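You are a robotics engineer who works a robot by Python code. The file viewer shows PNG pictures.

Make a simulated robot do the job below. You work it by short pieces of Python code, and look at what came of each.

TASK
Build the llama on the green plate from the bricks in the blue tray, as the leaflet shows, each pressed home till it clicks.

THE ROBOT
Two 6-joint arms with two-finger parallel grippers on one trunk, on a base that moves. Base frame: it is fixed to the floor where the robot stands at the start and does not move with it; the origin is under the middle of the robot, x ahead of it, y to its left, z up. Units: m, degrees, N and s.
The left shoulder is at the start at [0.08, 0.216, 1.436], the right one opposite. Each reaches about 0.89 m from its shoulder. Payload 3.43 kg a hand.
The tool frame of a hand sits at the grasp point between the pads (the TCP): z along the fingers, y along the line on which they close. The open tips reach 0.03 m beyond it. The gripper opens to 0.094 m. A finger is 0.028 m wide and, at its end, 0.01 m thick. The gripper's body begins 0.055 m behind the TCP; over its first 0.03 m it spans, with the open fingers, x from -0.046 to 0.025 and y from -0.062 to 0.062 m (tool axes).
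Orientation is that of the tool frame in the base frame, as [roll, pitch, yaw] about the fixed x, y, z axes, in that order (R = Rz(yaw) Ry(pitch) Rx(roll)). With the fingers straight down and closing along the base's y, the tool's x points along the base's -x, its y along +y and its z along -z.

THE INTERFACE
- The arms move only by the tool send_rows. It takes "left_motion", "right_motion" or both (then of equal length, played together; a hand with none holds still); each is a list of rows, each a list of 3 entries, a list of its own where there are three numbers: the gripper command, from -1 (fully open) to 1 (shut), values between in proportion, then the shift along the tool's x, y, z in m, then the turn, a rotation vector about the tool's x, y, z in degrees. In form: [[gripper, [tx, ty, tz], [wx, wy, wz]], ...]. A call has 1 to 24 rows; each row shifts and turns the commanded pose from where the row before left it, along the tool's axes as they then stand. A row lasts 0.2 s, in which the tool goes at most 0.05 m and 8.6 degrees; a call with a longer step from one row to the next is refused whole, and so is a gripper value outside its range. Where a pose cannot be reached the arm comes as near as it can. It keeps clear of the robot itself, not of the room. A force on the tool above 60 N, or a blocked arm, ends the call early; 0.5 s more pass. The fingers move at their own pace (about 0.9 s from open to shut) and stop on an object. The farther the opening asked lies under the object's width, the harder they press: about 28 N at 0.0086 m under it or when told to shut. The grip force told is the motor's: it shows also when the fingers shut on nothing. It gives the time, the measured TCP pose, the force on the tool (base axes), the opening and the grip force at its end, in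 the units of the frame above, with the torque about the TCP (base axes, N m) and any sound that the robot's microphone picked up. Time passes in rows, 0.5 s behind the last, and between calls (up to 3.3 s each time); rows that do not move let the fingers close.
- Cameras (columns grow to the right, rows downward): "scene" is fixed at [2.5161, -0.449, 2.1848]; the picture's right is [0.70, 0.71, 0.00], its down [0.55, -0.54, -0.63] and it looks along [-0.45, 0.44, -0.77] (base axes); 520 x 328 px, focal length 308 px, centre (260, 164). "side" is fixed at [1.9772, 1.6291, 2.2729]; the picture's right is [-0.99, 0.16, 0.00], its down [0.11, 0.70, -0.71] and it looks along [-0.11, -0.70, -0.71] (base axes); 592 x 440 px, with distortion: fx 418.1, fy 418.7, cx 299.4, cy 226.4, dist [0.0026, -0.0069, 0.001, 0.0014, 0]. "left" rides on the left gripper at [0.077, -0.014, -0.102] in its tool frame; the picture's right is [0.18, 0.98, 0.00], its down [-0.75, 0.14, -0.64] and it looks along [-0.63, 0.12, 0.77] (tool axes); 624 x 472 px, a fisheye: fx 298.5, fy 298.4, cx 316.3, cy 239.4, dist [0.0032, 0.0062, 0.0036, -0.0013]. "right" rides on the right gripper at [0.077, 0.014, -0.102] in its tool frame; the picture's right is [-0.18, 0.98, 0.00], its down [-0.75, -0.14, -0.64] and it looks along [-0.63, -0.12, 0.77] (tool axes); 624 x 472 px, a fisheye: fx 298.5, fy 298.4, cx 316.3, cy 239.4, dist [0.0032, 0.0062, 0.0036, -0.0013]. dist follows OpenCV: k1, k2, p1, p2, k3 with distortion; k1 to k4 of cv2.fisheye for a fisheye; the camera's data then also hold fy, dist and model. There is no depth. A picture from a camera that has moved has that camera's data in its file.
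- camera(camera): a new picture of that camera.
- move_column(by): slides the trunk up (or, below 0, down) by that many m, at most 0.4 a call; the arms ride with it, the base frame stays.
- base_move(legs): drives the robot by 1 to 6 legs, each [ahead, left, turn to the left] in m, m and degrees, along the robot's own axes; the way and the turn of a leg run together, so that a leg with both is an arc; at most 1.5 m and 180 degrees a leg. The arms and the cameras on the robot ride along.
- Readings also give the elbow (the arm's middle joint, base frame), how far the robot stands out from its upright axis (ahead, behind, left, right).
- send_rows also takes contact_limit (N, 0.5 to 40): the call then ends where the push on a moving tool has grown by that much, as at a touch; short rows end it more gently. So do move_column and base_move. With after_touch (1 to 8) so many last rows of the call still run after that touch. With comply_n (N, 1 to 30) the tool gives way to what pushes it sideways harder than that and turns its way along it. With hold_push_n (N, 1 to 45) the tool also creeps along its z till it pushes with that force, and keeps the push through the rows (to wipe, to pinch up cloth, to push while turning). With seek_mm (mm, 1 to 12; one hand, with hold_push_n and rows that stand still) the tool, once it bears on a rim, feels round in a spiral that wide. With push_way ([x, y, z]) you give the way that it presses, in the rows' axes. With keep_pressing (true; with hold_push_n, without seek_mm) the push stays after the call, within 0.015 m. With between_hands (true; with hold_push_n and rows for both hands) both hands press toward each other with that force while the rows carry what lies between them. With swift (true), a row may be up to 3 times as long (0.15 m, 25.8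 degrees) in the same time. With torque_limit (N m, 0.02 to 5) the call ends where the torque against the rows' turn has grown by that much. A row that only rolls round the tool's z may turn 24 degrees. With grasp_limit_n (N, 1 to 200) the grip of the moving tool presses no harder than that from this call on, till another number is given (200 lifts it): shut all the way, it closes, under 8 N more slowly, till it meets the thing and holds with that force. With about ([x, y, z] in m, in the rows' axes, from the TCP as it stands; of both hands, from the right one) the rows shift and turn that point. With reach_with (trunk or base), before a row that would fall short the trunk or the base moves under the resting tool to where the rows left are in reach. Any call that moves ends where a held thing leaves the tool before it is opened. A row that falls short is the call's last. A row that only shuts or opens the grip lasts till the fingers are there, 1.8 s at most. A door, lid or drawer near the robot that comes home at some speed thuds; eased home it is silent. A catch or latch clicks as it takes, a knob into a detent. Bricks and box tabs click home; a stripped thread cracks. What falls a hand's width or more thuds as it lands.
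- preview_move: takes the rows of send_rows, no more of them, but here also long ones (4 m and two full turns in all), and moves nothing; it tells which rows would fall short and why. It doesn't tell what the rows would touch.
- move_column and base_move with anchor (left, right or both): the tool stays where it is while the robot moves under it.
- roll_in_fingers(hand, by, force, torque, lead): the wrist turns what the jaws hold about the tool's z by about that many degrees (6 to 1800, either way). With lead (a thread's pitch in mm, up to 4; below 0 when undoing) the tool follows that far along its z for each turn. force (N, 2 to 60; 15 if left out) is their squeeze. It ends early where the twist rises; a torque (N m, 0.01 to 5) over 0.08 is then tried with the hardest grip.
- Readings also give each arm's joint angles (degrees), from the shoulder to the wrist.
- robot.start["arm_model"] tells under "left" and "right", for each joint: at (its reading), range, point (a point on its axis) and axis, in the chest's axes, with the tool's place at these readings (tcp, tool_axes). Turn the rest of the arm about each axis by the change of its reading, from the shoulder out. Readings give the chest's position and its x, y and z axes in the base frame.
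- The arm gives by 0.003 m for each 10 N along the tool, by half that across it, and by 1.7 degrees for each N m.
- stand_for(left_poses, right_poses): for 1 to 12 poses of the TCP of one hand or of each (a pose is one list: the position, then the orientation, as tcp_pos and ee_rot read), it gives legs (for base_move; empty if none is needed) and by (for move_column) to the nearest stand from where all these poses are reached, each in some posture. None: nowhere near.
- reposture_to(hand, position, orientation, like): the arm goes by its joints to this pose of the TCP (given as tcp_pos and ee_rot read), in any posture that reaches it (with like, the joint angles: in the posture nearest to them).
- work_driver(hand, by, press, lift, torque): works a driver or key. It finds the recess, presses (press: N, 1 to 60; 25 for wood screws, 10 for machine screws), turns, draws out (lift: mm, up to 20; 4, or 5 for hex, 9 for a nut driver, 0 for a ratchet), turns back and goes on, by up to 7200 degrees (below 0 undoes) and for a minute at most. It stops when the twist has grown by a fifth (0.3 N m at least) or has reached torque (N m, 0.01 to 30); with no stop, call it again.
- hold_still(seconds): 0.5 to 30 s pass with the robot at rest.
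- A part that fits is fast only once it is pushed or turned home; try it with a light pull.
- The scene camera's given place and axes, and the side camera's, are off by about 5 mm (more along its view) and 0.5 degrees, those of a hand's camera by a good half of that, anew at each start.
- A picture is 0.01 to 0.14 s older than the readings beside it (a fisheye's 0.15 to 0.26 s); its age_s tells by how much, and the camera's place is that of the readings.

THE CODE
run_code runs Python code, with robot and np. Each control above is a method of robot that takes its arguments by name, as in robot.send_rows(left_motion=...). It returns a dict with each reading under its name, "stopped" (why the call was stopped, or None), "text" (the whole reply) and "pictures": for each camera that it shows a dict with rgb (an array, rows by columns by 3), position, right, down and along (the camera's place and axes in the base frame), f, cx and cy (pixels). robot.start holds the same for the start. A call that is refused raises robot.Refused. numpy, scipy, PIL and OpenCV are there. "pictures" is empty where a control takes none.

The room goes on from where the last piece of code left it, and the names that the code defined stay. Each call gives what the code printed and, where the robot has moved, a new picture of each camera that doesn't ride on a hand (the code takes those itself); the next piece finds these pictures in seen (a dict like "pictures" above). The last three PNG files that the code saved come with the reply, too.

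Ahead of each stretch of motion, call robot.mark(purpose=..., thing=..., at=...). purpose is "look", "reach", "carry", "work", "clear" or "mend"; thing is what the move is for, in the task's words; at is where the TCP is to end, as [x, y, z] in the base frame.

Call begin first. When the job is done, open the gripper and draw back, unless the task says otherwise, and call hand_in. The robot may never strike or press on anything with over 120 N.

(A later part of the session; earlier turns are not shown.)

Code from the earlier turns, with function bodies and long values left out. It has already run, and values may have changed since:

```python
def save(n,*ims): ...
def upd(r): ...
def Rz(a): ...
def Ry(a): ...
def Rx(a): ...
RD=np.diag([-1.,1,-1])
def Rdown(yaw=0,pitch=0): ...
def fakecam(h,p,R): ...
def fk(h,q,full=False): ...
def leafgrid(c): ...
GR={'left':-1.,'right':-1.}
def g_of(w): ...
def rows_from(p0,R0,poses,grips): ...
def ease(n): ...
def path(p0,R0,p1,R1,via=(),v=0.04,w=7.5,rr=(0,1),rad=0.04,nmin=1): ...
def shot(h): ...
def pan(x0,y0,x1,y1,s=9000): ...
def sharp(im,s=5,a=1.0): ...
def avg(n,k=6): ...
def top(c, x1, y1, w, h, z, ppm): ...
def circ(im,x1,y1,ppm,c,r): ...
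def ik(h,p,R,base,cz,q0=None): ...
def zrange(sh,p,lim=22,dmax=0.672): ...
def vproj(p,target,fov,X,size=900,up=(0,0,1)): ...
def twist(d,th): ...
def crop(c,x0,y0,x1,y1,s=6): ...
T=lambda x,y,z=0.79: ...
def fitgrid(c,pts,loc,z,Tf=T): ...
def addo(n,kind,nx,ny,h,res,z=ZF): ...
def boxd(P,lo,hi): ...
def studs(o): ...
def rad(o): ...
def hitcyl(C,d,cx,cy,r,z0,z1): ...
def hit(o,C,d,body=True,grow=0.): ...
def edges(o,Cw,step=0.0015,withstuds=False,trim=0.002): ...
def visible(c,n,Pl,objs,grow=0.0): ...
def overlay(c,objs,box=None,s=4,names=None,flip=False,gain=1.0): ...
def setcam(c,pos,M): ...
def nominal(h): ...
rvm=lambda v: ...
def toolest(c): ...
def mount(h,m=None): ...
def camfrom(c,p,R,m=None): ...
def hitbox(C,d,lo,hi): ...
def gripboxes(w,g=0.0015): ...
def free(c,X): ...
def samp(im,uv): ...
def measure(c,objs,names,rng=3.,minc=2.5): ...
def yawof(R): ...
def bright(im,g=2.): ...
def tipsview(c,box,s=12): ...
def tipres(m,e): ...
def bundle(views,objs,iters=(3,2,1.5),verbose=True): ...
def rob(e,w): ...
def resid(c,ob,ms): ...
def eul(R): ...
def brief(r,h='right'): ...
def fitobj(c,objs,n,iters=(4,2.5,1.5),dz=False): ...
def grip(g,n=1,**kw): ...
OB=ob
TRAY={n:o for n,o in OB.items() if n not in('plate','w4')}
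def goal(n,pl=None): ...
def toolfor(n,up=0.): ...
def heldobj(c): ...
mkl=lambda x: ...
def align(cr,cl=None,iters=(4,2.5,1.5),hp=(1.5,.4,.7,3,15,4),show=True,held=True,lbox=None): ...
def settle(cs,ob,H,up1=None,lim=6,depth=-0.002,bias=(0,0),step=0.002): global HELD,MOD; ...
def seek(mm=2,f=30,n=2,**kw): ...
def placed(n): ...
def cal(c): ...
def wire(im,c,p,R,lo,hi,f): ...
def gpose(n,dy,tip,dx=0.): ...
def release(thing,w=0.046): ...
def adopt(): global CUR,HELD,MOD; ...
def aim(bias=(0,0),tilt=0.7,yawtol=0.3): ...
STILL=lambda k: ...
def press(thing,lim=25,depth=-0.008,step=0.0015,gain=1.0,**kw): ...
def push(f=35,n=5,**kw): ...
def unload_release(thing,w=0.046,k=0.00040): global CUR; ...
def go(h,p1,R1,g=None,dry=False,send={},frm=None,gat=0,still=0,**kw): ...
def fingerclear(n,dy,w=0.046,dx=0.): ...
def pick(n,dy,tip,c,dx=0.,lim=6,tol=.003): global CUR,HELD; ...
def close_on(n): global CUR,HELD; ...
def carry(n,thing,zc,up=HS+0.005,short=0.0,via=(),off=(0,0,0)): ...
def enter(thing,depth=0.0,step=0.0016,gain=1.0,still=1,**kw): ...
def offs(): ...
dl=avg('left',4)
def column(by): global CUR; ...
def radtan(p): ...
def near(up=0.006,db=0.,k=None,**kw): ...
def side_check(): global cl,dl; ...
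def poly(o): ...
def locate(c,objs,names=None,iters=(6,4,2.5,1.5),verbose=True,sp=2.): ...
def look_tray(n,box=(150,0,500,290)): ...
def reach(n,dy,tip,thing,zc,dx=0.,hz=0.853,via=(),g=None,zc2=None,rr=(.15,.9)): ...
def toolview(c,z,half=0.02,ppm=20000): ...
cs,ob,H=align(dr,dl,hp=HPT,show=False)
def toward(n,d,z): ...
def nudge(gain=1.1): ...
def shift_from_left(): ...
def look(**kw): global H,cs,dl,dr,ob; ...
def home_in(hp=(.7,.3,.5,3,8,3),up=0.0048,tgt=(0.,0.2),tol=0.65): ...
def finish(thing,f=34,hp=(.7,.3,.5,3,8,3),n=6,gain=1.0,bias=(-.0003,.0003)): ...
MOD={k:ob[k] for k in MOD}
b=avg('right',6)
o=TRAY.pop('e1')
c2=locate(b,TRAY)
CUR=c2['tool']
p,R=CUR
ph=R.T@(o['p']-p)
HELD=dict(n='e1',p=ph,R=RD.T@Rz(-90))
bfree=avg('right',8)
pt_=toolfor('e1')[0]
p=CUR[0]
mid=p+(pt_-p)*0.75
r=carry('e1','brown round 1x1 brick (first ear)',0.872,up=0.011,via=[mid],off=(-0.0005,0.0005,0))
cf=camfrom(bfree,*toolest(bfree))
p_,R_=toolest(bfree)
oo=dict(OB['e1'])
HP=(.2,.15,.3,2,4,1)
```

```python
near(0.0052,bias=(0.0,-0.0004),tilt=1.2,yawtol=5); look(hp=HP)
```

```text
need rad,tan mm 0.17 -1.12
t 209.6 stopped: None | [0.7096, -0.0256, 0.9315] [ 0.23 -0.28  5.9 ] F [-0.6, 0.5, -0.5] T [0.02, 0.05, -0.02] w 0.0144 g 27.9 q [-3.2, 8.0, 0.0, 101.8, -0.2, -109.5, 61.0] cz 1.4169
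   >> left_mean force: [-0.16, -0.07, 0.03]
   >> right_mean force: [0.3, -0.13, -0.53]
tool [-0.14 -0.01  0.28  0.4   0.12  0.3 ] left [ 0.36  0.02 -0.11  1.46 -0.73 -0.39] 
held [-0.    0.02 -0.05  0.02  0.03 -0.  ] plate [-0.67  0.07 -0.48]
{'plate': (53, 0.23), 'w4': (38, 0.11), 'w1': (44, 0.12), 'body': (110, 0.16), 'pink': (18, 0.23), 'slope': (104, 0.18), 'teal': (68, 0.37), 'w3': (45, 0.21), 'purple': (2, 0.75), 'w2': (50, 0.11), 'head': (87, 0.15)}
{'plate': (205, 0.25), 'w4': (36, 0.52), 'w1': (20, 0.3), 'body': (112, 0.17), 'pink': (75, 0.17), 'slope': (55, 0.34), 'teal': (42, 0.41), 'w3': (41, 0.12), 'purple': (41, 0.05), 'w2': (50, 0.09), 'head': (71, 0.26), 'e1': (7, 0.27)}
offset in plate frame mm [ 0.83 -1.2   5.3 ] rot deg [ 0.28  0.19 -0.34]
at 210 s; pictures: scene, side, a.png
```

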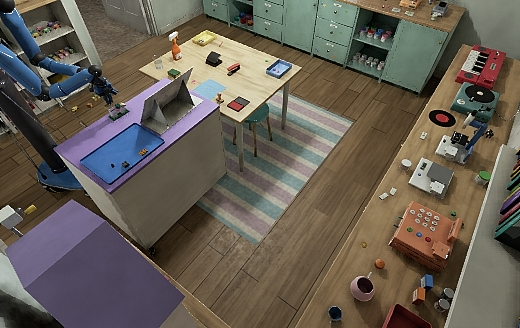

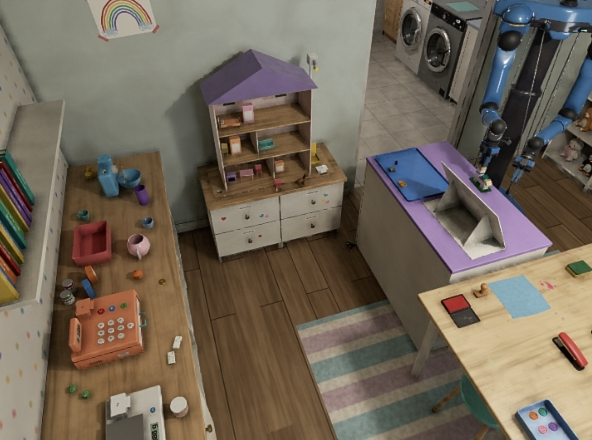

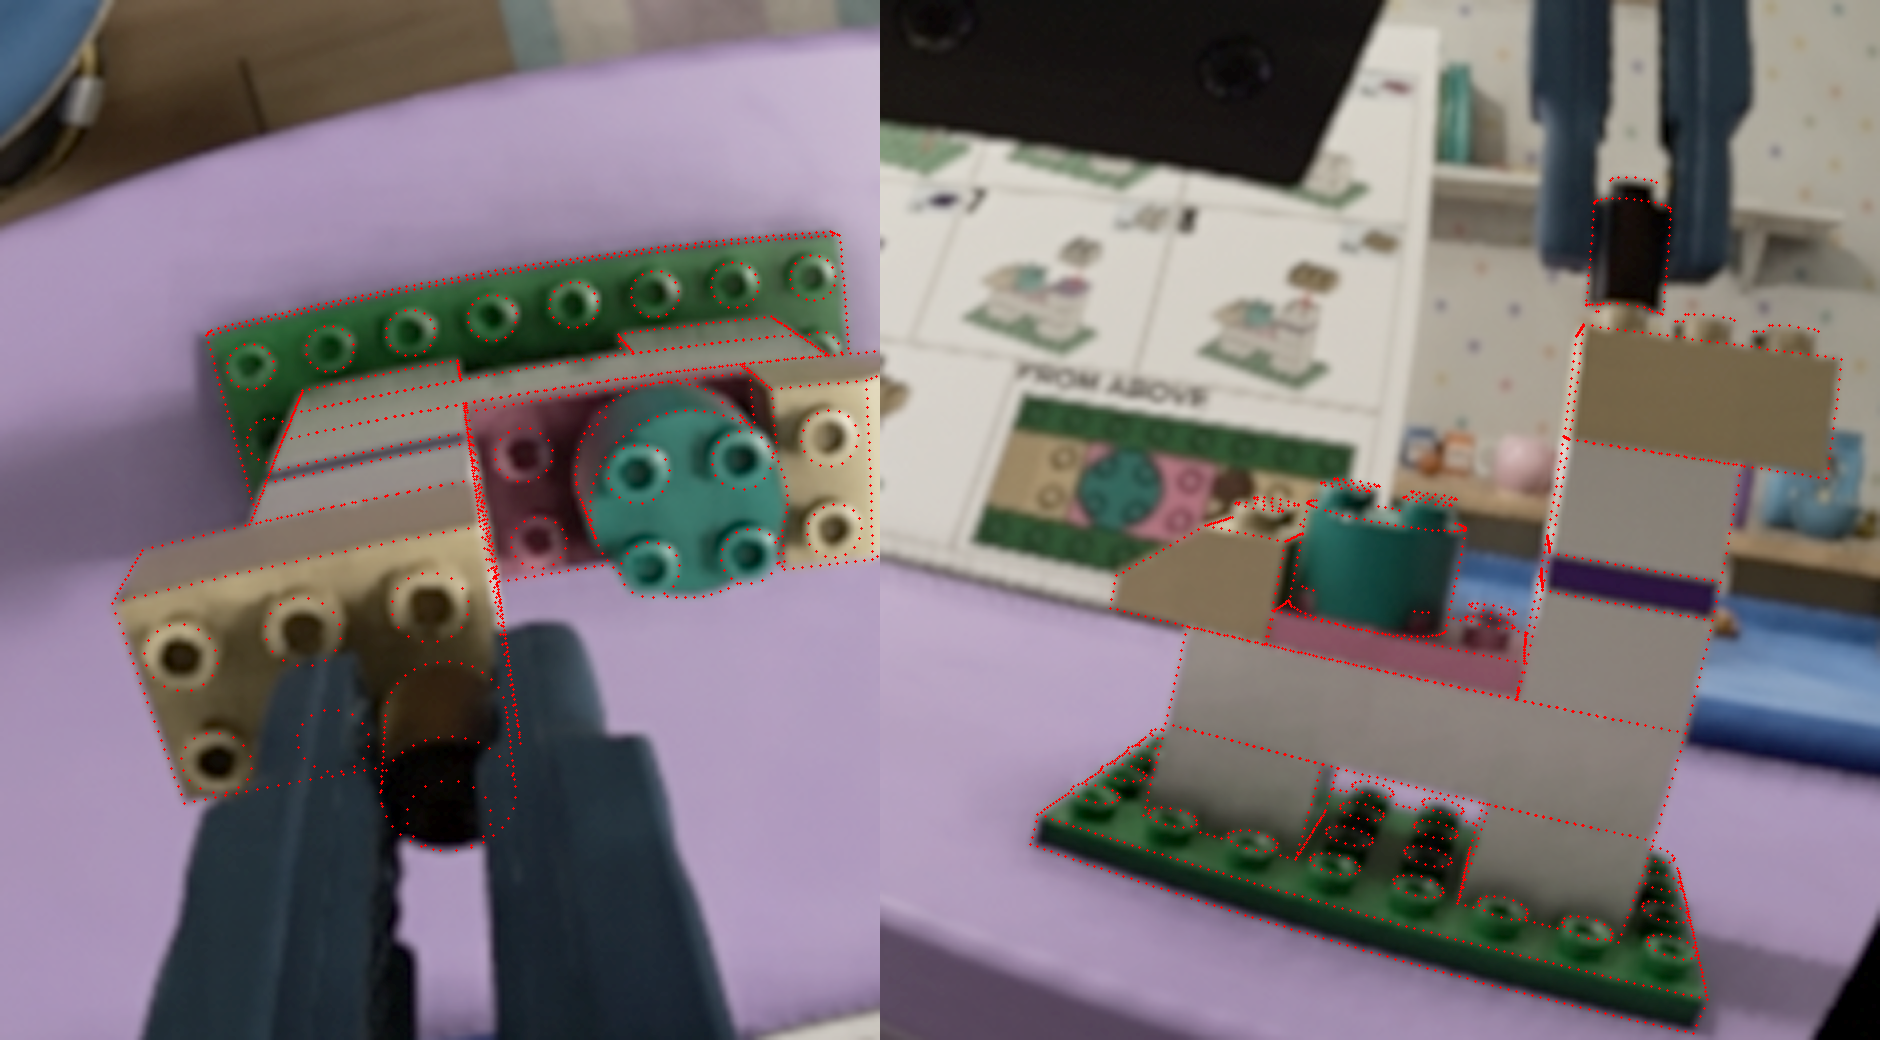

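```python
near(0.0047,bias=(0.0003,0.0001),tilt=1.2,yawtol=5); look(hp=HP)
```

```text
need rad,tan mm 1.1 -0.88
t 210.5 stopped: None | [0.7105, -0.0258, 0.9316] [ 0.13 -0.29  5.9 ] F [0.6, 0.7, -0.5] T [-0.03, -0.02, -0.02] w 0.0144 g 28.2 q [-3.1, 8.2, 0.0, 101.6, -0.2, -109.5, 60.9] cz 1.4169
   >> left_mean force: [-0.36, 0.04, 0.28]
   >> right_mean force: [-0.28, -0.04, 0.0]
tool [-0.34  0.28  0.76  0.9   0.23  0.22] left [ 0.65 -0.52 -0.07  1.71 -0.78 -0.48] 
held [ 0.   -0.01 -0.01  0.    0.01 -0.  ] plate [ 0.27 -0.54  0.78]
{'plate': (53, 0.21), 'w4': (37, 0.19), 'w1': (42, 0.12), 'body': (110, 0.15), 'pink': (20, 0.2), 'slope': (105, 0.13), 'teal': (68, 0.26), 'w3': (43, 0.17), 'purple': (2, 0.87), 'w2': (48, 0.11), 'head': (87, 0.15), 'e1': (1, 0.27)}
{'plate': (205, 0.24), 'w4': (37, 0.48), 'w1': (19, 0.28), 'body': (109, 0.18), 'pink': (77, 0.19), 'slope': (55, 0.27), 'teal': (43, 0.46), 'w3': (39, 0.08), 'purple': (41, 0.07), 'w2': (50, 0.14), 'head': (67, 0.26), 'e1': (9, 0.12)}
offset in plate frame mm [ 0.04 -0.49  6.05] rot deg [ 0.28  0.18 -0.37]
at 211 s; pictures: scene, side, a.png
```

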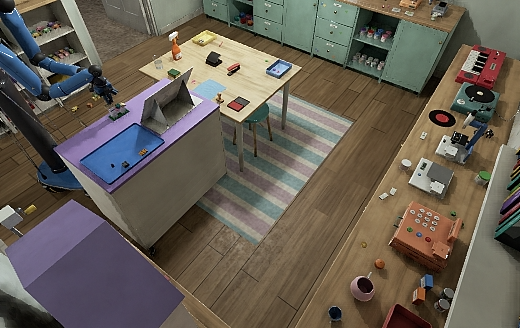

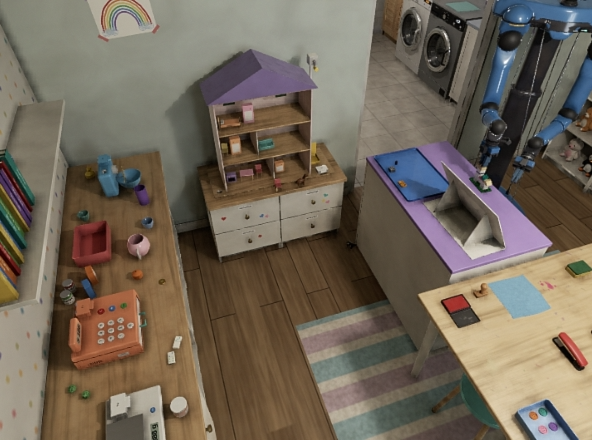

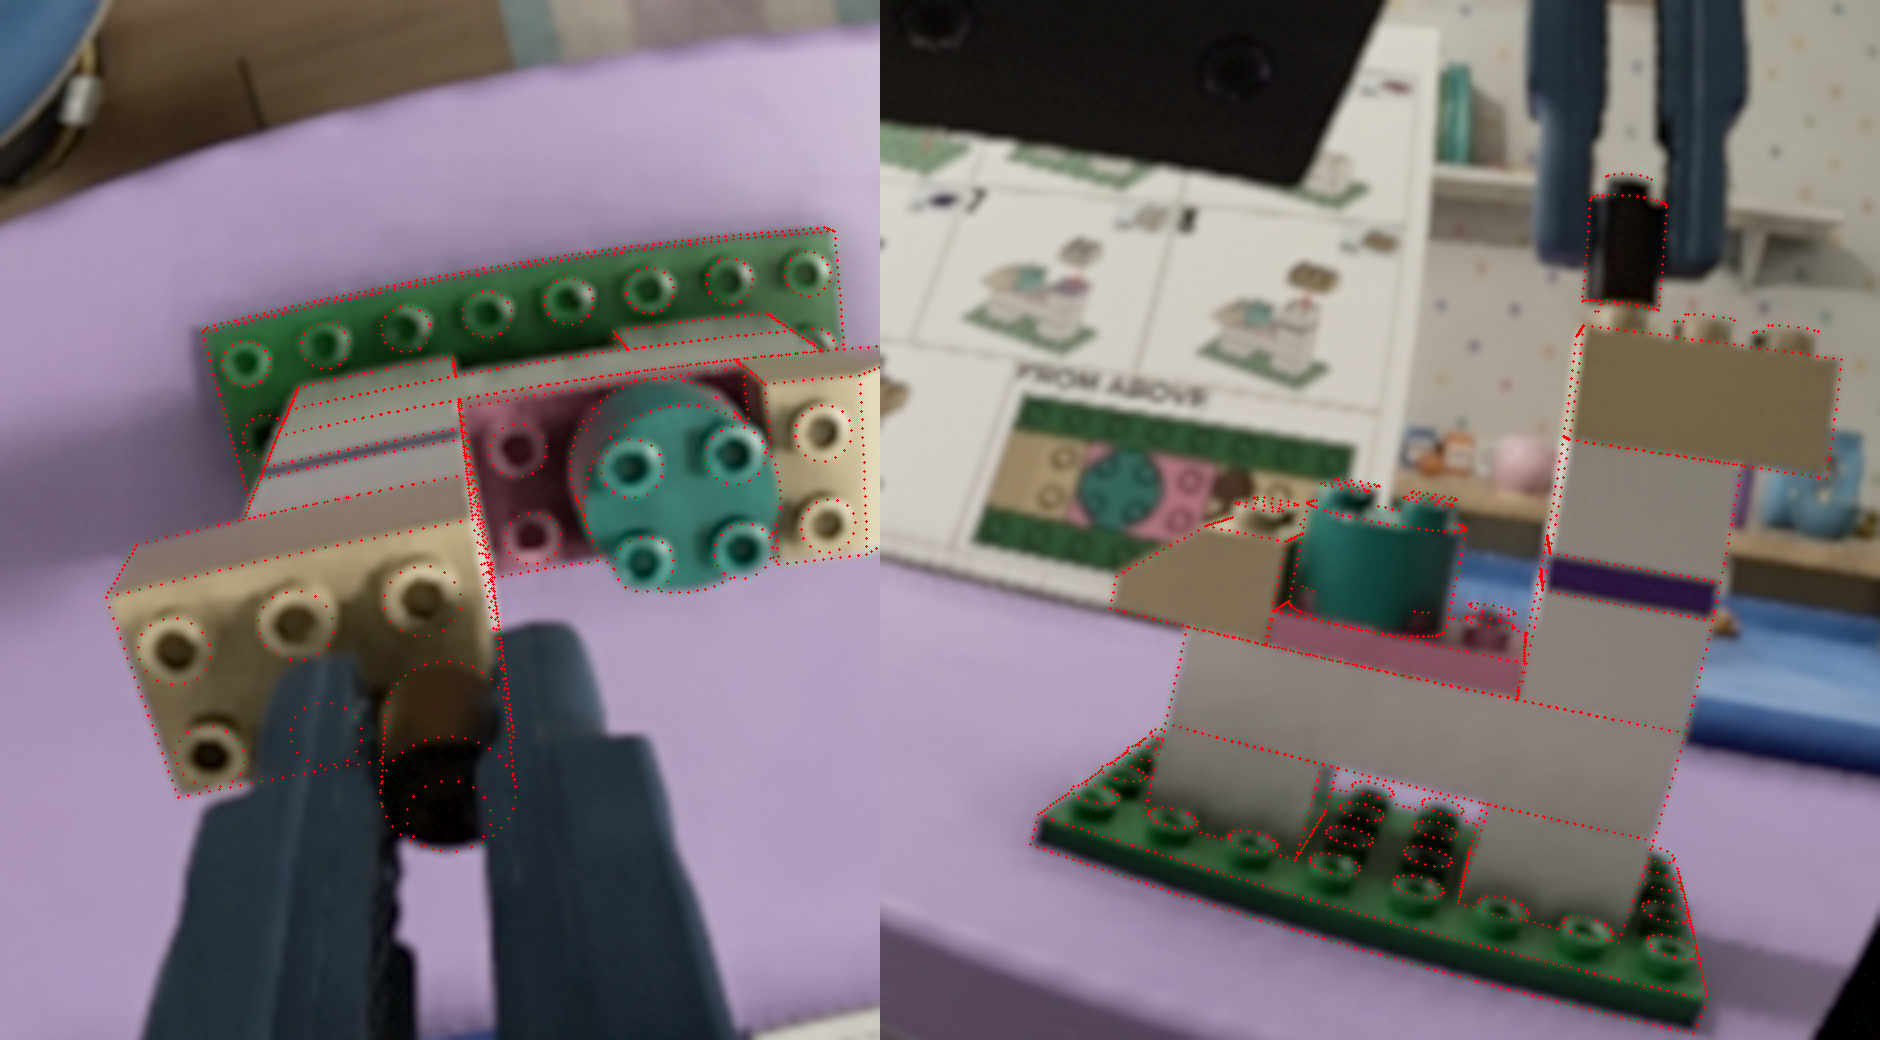

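```python
r=enter('brown round 1x1 brick (first ear)',depth=0.0015,tilt=1.3,yawtol=5,gain=0.2,bias=(0.0001,0.0002)); look(hp=HP)
save('b.png',bright(crop(dr,250,110,400,250,6),1.7),bright(crop(dl,30,190,130,300,7),1.4)[::-1,::-1])
```

```text
t 211.6 stopped: None | [0.7119, -0.0249, 0.9286] [ 0.23 -0.28  5.9 ] F [0.2, 0.2, 6.3] T [-0.07, -0.01, -0.02] w 0.0144 g 27.7 q [-3.1, 8.3, 0.0, 101.0, -0.2, -109.1, 60.9] cz 1.4166
tool [-0.42  0.42  1.49  1.52  0.05  0.15] left [ 0.82 -0.83  0.15  1.59 -1.02 -0.5 ] 
held [ 0.   -0.01 -0.03  0.    0.01  0.  ] plate [ 0.31 -0.17 -0.54]
{'plate': (53, 0.28), 'w4': (37, 0.2), 'w1': (42, 0.09), 'body': (106, 0.18), 'pink': (21, 0.16), 'slope': (105, 0.2), 'teal': (64, 0.21), 'w3': (43, 0.18), 'purple': (2, 1.16), 'w2': (48, 0.08), 'head': (85, 0.16)}
{'plate': (204, 0.24), 'w4': (42, 0.32), 'w1': (13, 0.18), 'body': (112, 0.21), 'pink': (67, 0.19), 'slope': (55, 0.42), 'teal': (42, 0.32), 'w3': (46, 0.2), 'purple': (41, 0.08), 'w2': (50, 0.12), 'head': (69, 0.24), 'e1': (10, 0.12)}
offset in plate frame mm [-0.82  0.48  4.02] rot deg [ 0.33  0.23 -0.38]
at 212 s; pictures: scene, side, a.png, b.png
```

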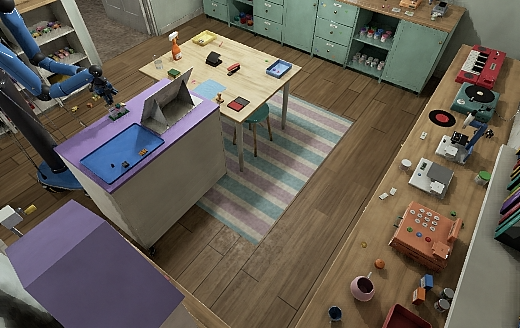

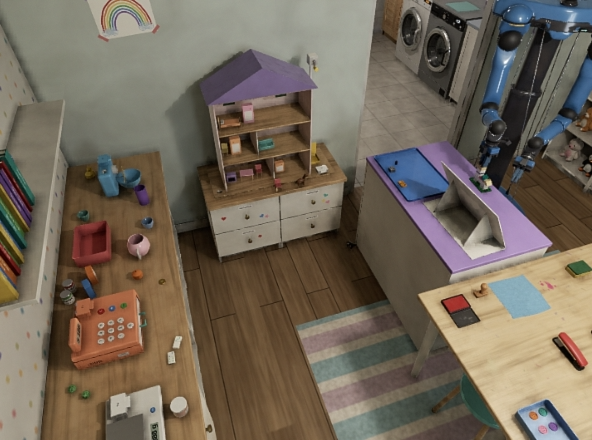

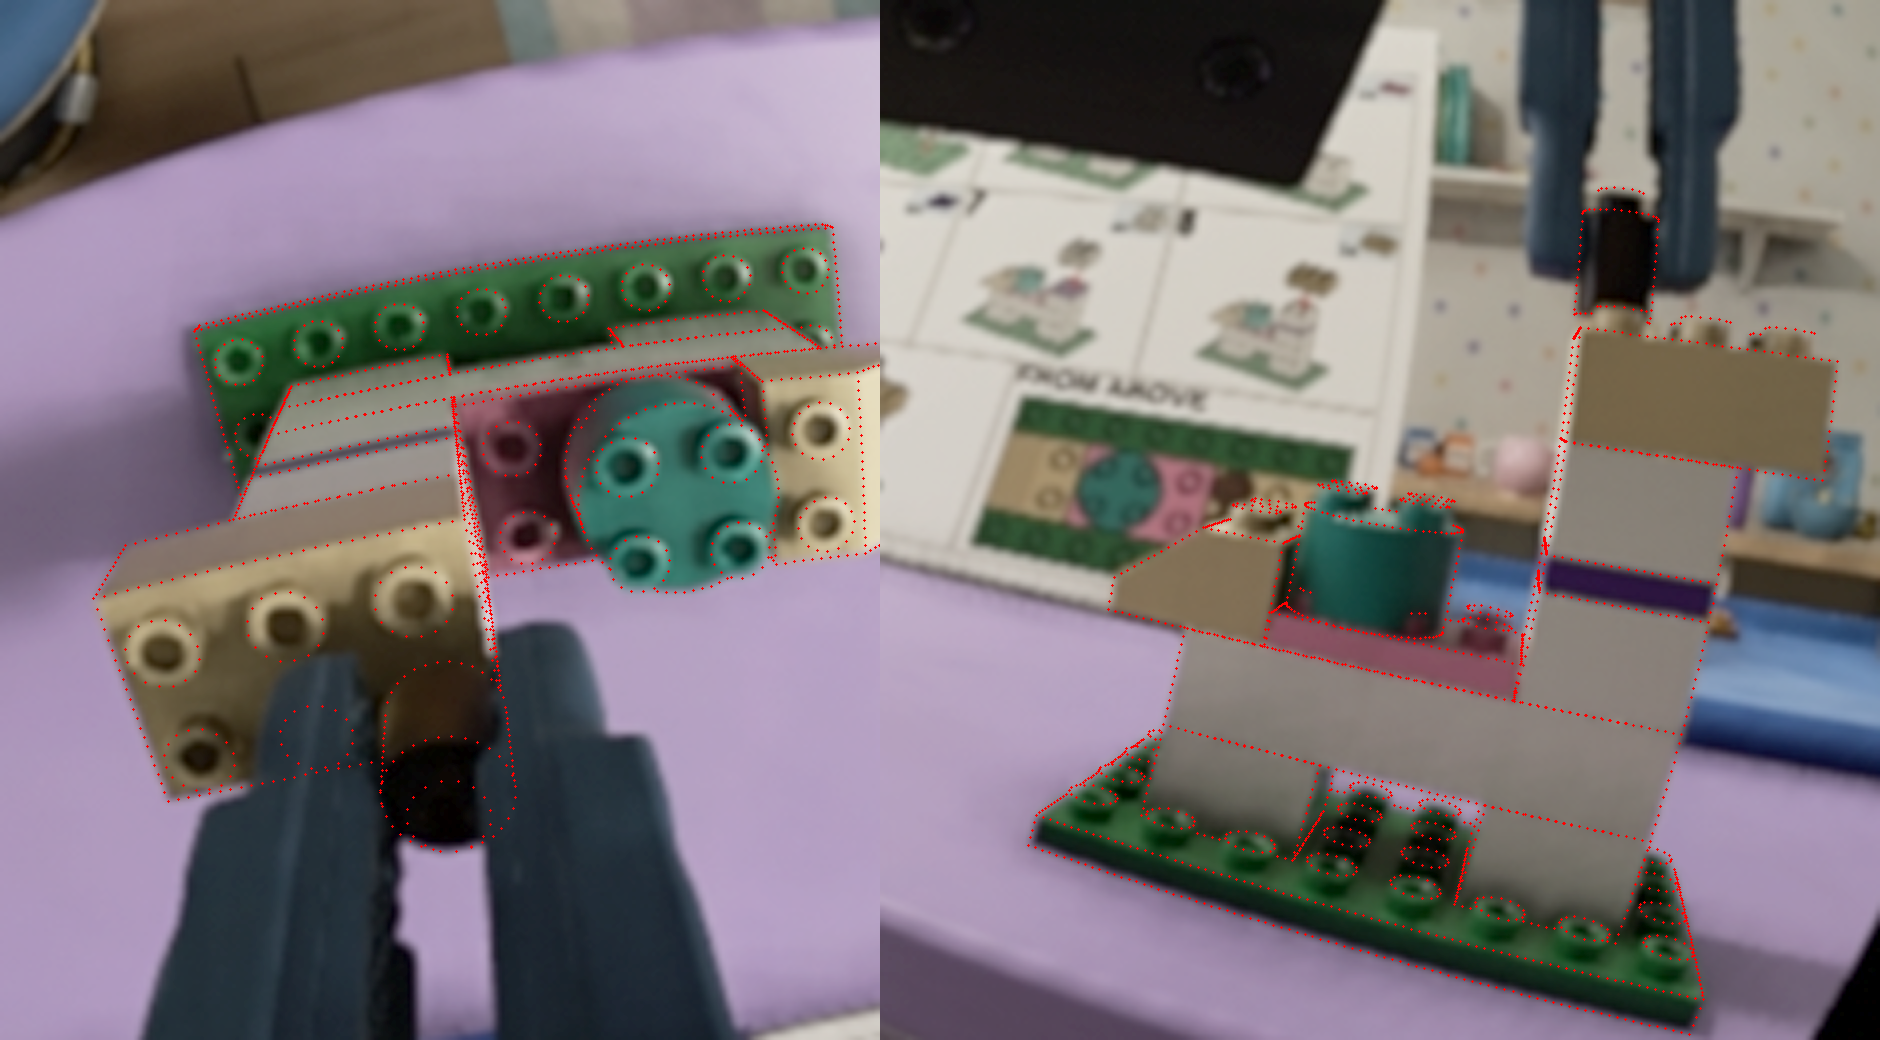

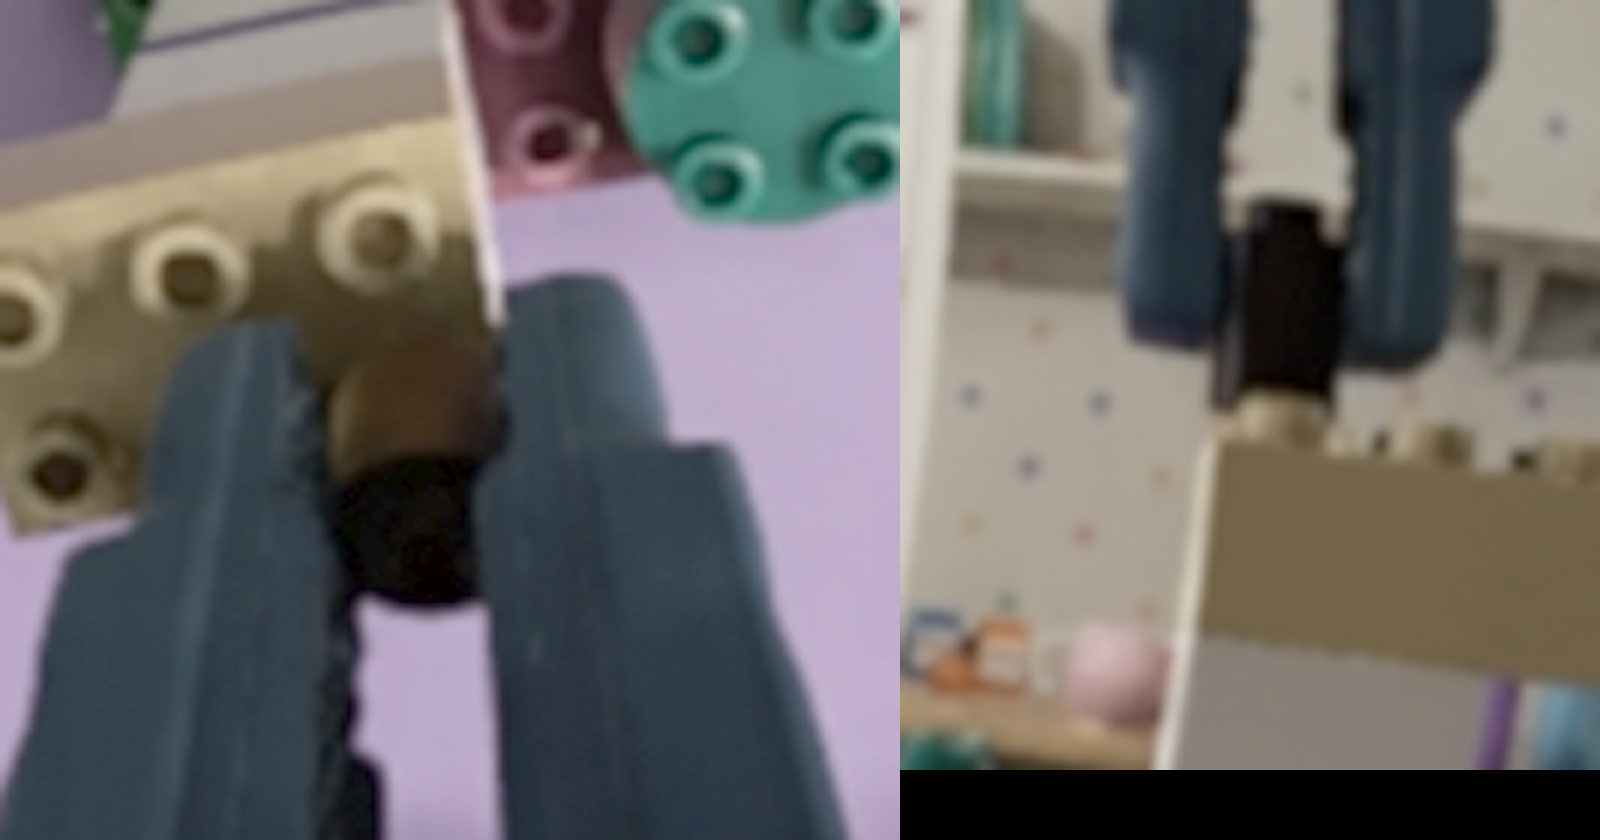

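```python
r=nudge(0.95); look(hp=HP)
save('b.png',bright(crop(dr,250,110,400,250,6),1.7),bright(crop(dl,30,190,130,300,7),1.4)[::-1,::-1])
```

```text
t 212.9 stopped: None | [0.7117, -0.025, 0.9286] [ 0.11 -0.09  5.9 ] F [0.4, -1.5, 8.4] T [-0.07, 0.02, -0.02] w 0.0144 g 28.0 q [-3.0, 8.5, 0.0, 100.8, -0.1, -109.3, 60.9] cz 1.4165
tool [-0.11 -0.29  1.03  2.37 -2.34  0.05] left [ 0.26  0.62  0.01  1.06 -0.55  0.35] 
held [ 0.   -0.03  0.01 -0.01 -0.01 -0.  ] plate [-0.38 -0.16  2.91]
{'plate': (53, 0.41), 'w4': (38, 0.14), 'w1': (42, 0.26), 'body': (115, 0.21), 'pink': (20, 0.28), 'slope': (105, 0.18), 'teal': (65, 0.29), 'w3': (47, 0.34), 'purple': (2, 1.14), 'w2': (45, 0.06), 'head': (85, 0.13)}
{'plate': (205, 0.18), 'w4': (37, 0.43), 'w1': (14, 0.15), 'body': (112, 0.18), 'pink': (79, 0.15), 'slope': (57, 0.48), 'teal': (43, 0.34), 'w3': (44, 0.13), 'purple': (41, 0.05), 'w2': (49, 0.13), 'head': (70, 0.31), 'e1': (9, 0.14)}
offset in plate frame mm [-0.77  0.23  4.16] rot deg [ 0.25  0.18 -0.53]
at 213 s; pictures: scene, side, a.png, b.png
```

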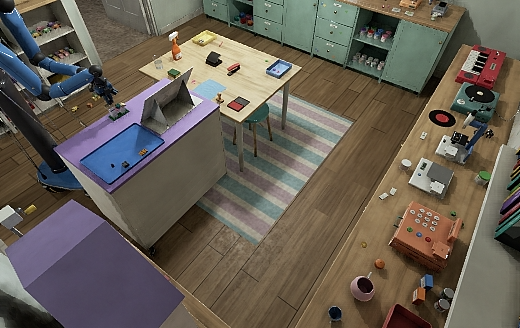

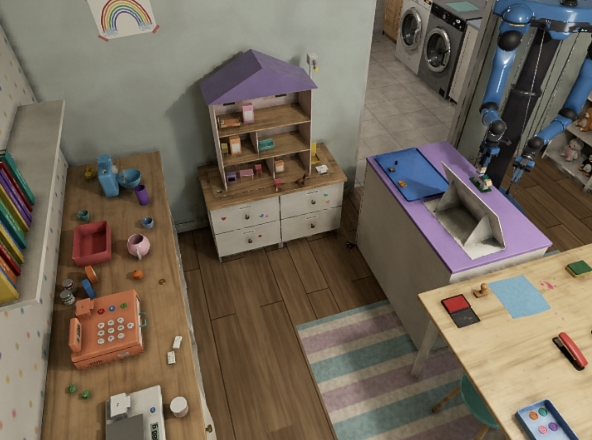

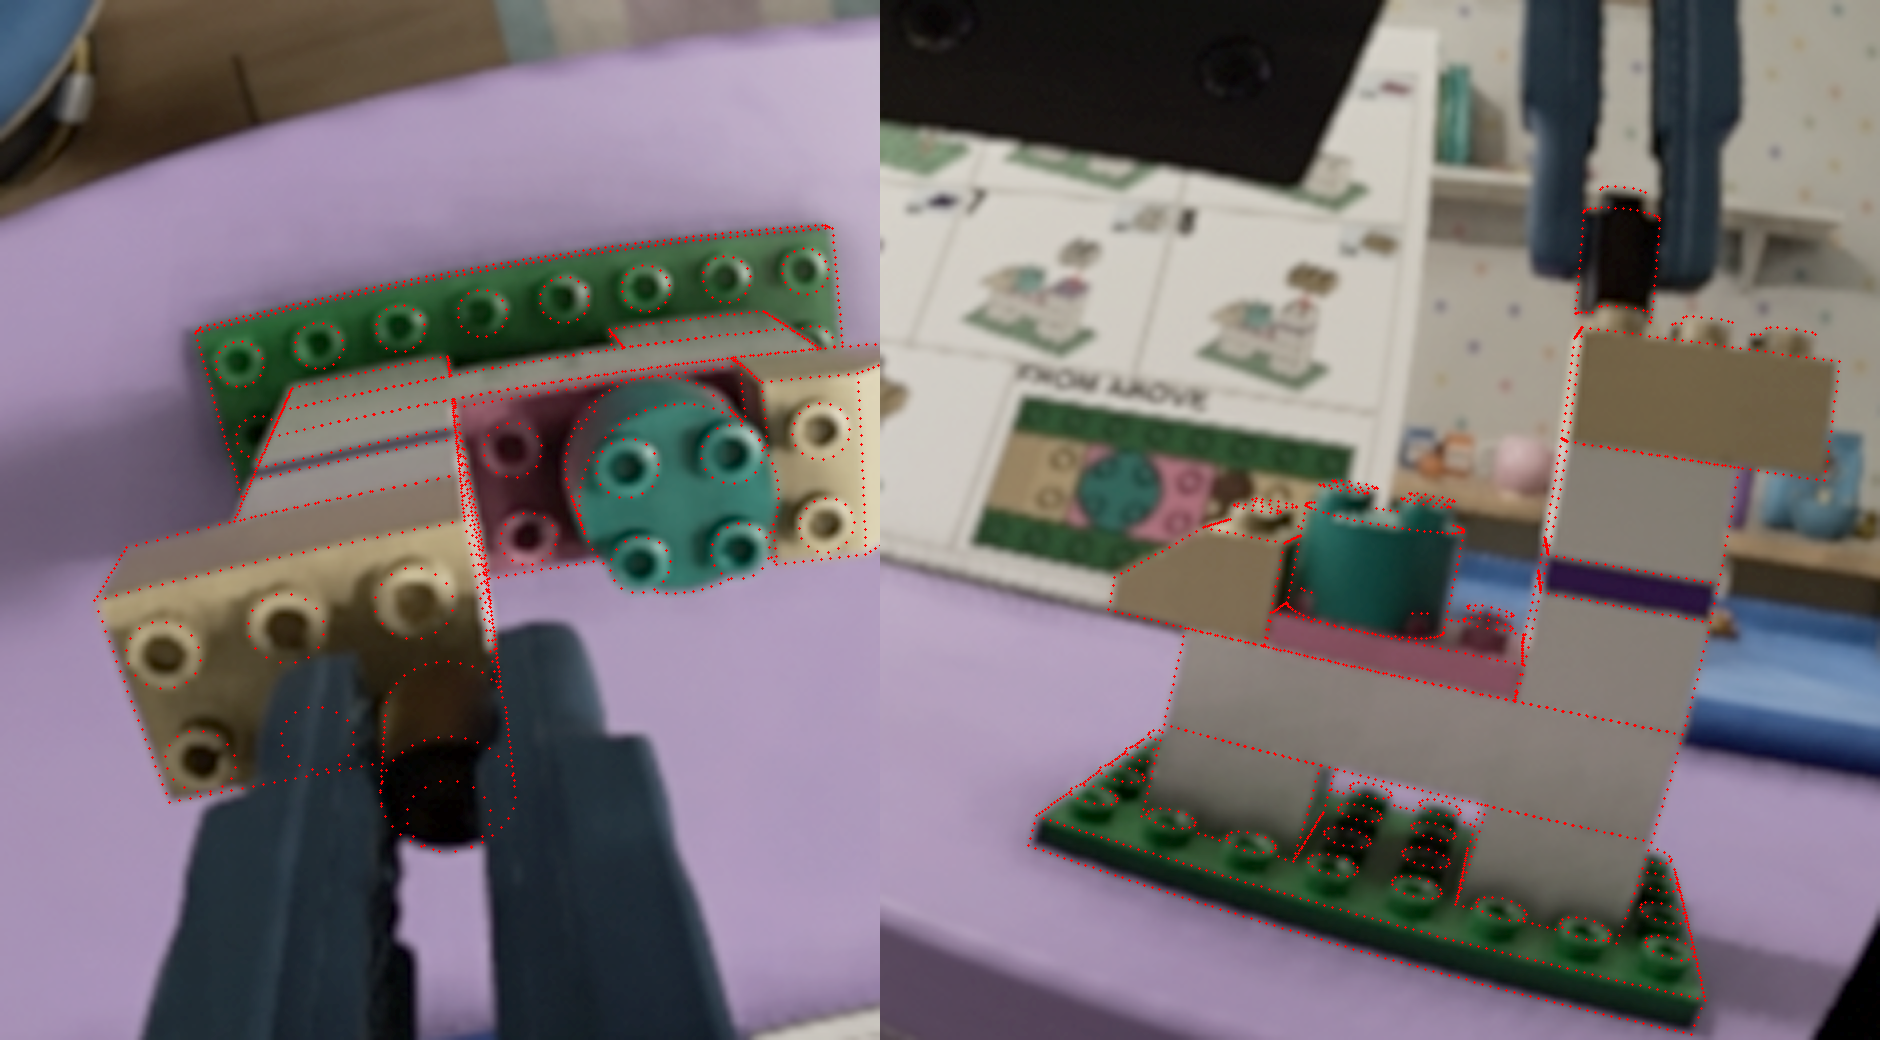

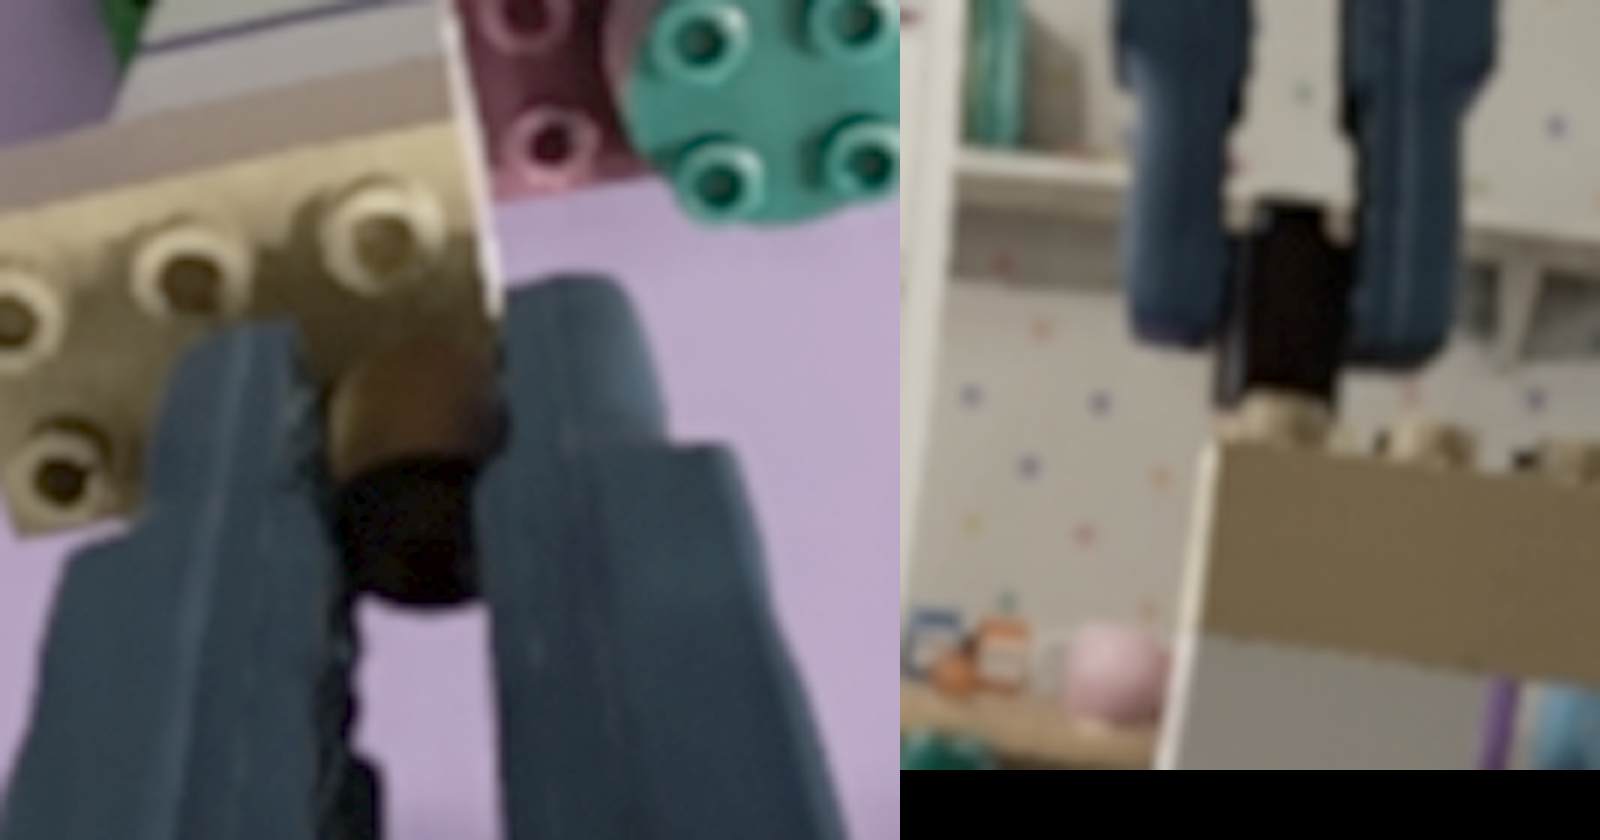

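```python
adopt(); p,R=CUR; d=MOD['plate']['R']@np.array([0.0011,0.0,0]); up=np.array([0,0,0.0032])
rows=rows_from(p,R,[(p+up+d*.5,R),(p+up+d,R),(p+d+up*.6,R),(p+d+up*.25,R)],[1.0]*4)+STILL(1)
r=upd(robot.send_rows(right_motion=rows)); brief(r); look(hp=HP)
save('b.png',bright(crop(dr,250,110,400,250,6),1.7),bright(crop(dl,30,190,130,300,7),1.4)[::-1,::-1])
```

```text
t 214.0 stopped: None | [0.7109, -0.0269, 0.9302] [ 0.21 -0.08  5.9 ] F [-0.5, -0.7, 5.2] T [-0.01, 0.01, 0.01] w 0.0144 g 28.6 q [-2.9, 8.1, 0.0, 101.3, -0.1, -109.3, 60.8] cz 1.4166
tool [-0.1  -0.2   0.53  0.22  0.26  0.26] left [ 0.19  0.46  0.28  2.27 -0.84 -0.06] 
held [-0.    0.02 -0.03  0.01  0.03  0.  ] plate [ 0.19 -0.4  -4.3 ]
{'plate': (53, 0.2), 'w4': (38, 0.15), 'w1': (46, 0.11), 'body': (112, 0.18), 'pink': (19, 0.24), 'slope': (106, 0.18), 'teal': (68, 0.37), 'w3': (46, 0.16), 'purple': (2, 0.88), 'w2': (49, 0.13), 'head': (87, 0.18)}
{'plate': (205, 0.22), 'w4': (34, 0.22), 'w1': (16, 0.16), 'body': (108, 0.17), 'pink': (76, 0.15), 'slope': (56, 0.45), 'teal': (44, 0.28), 'w3': (45, 0.1), 'purple': (41, 0.06), 'w2': (50, 0.1), 'head': (69, 0.23), 'e1': (8, 0.12)}
offset in plate frame mm [ 0.75 -0.61  4.02] rot deg [ 0.14  0.11 -0.26]
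at 214 s; pictures: scene, side, a.png, b.png
```

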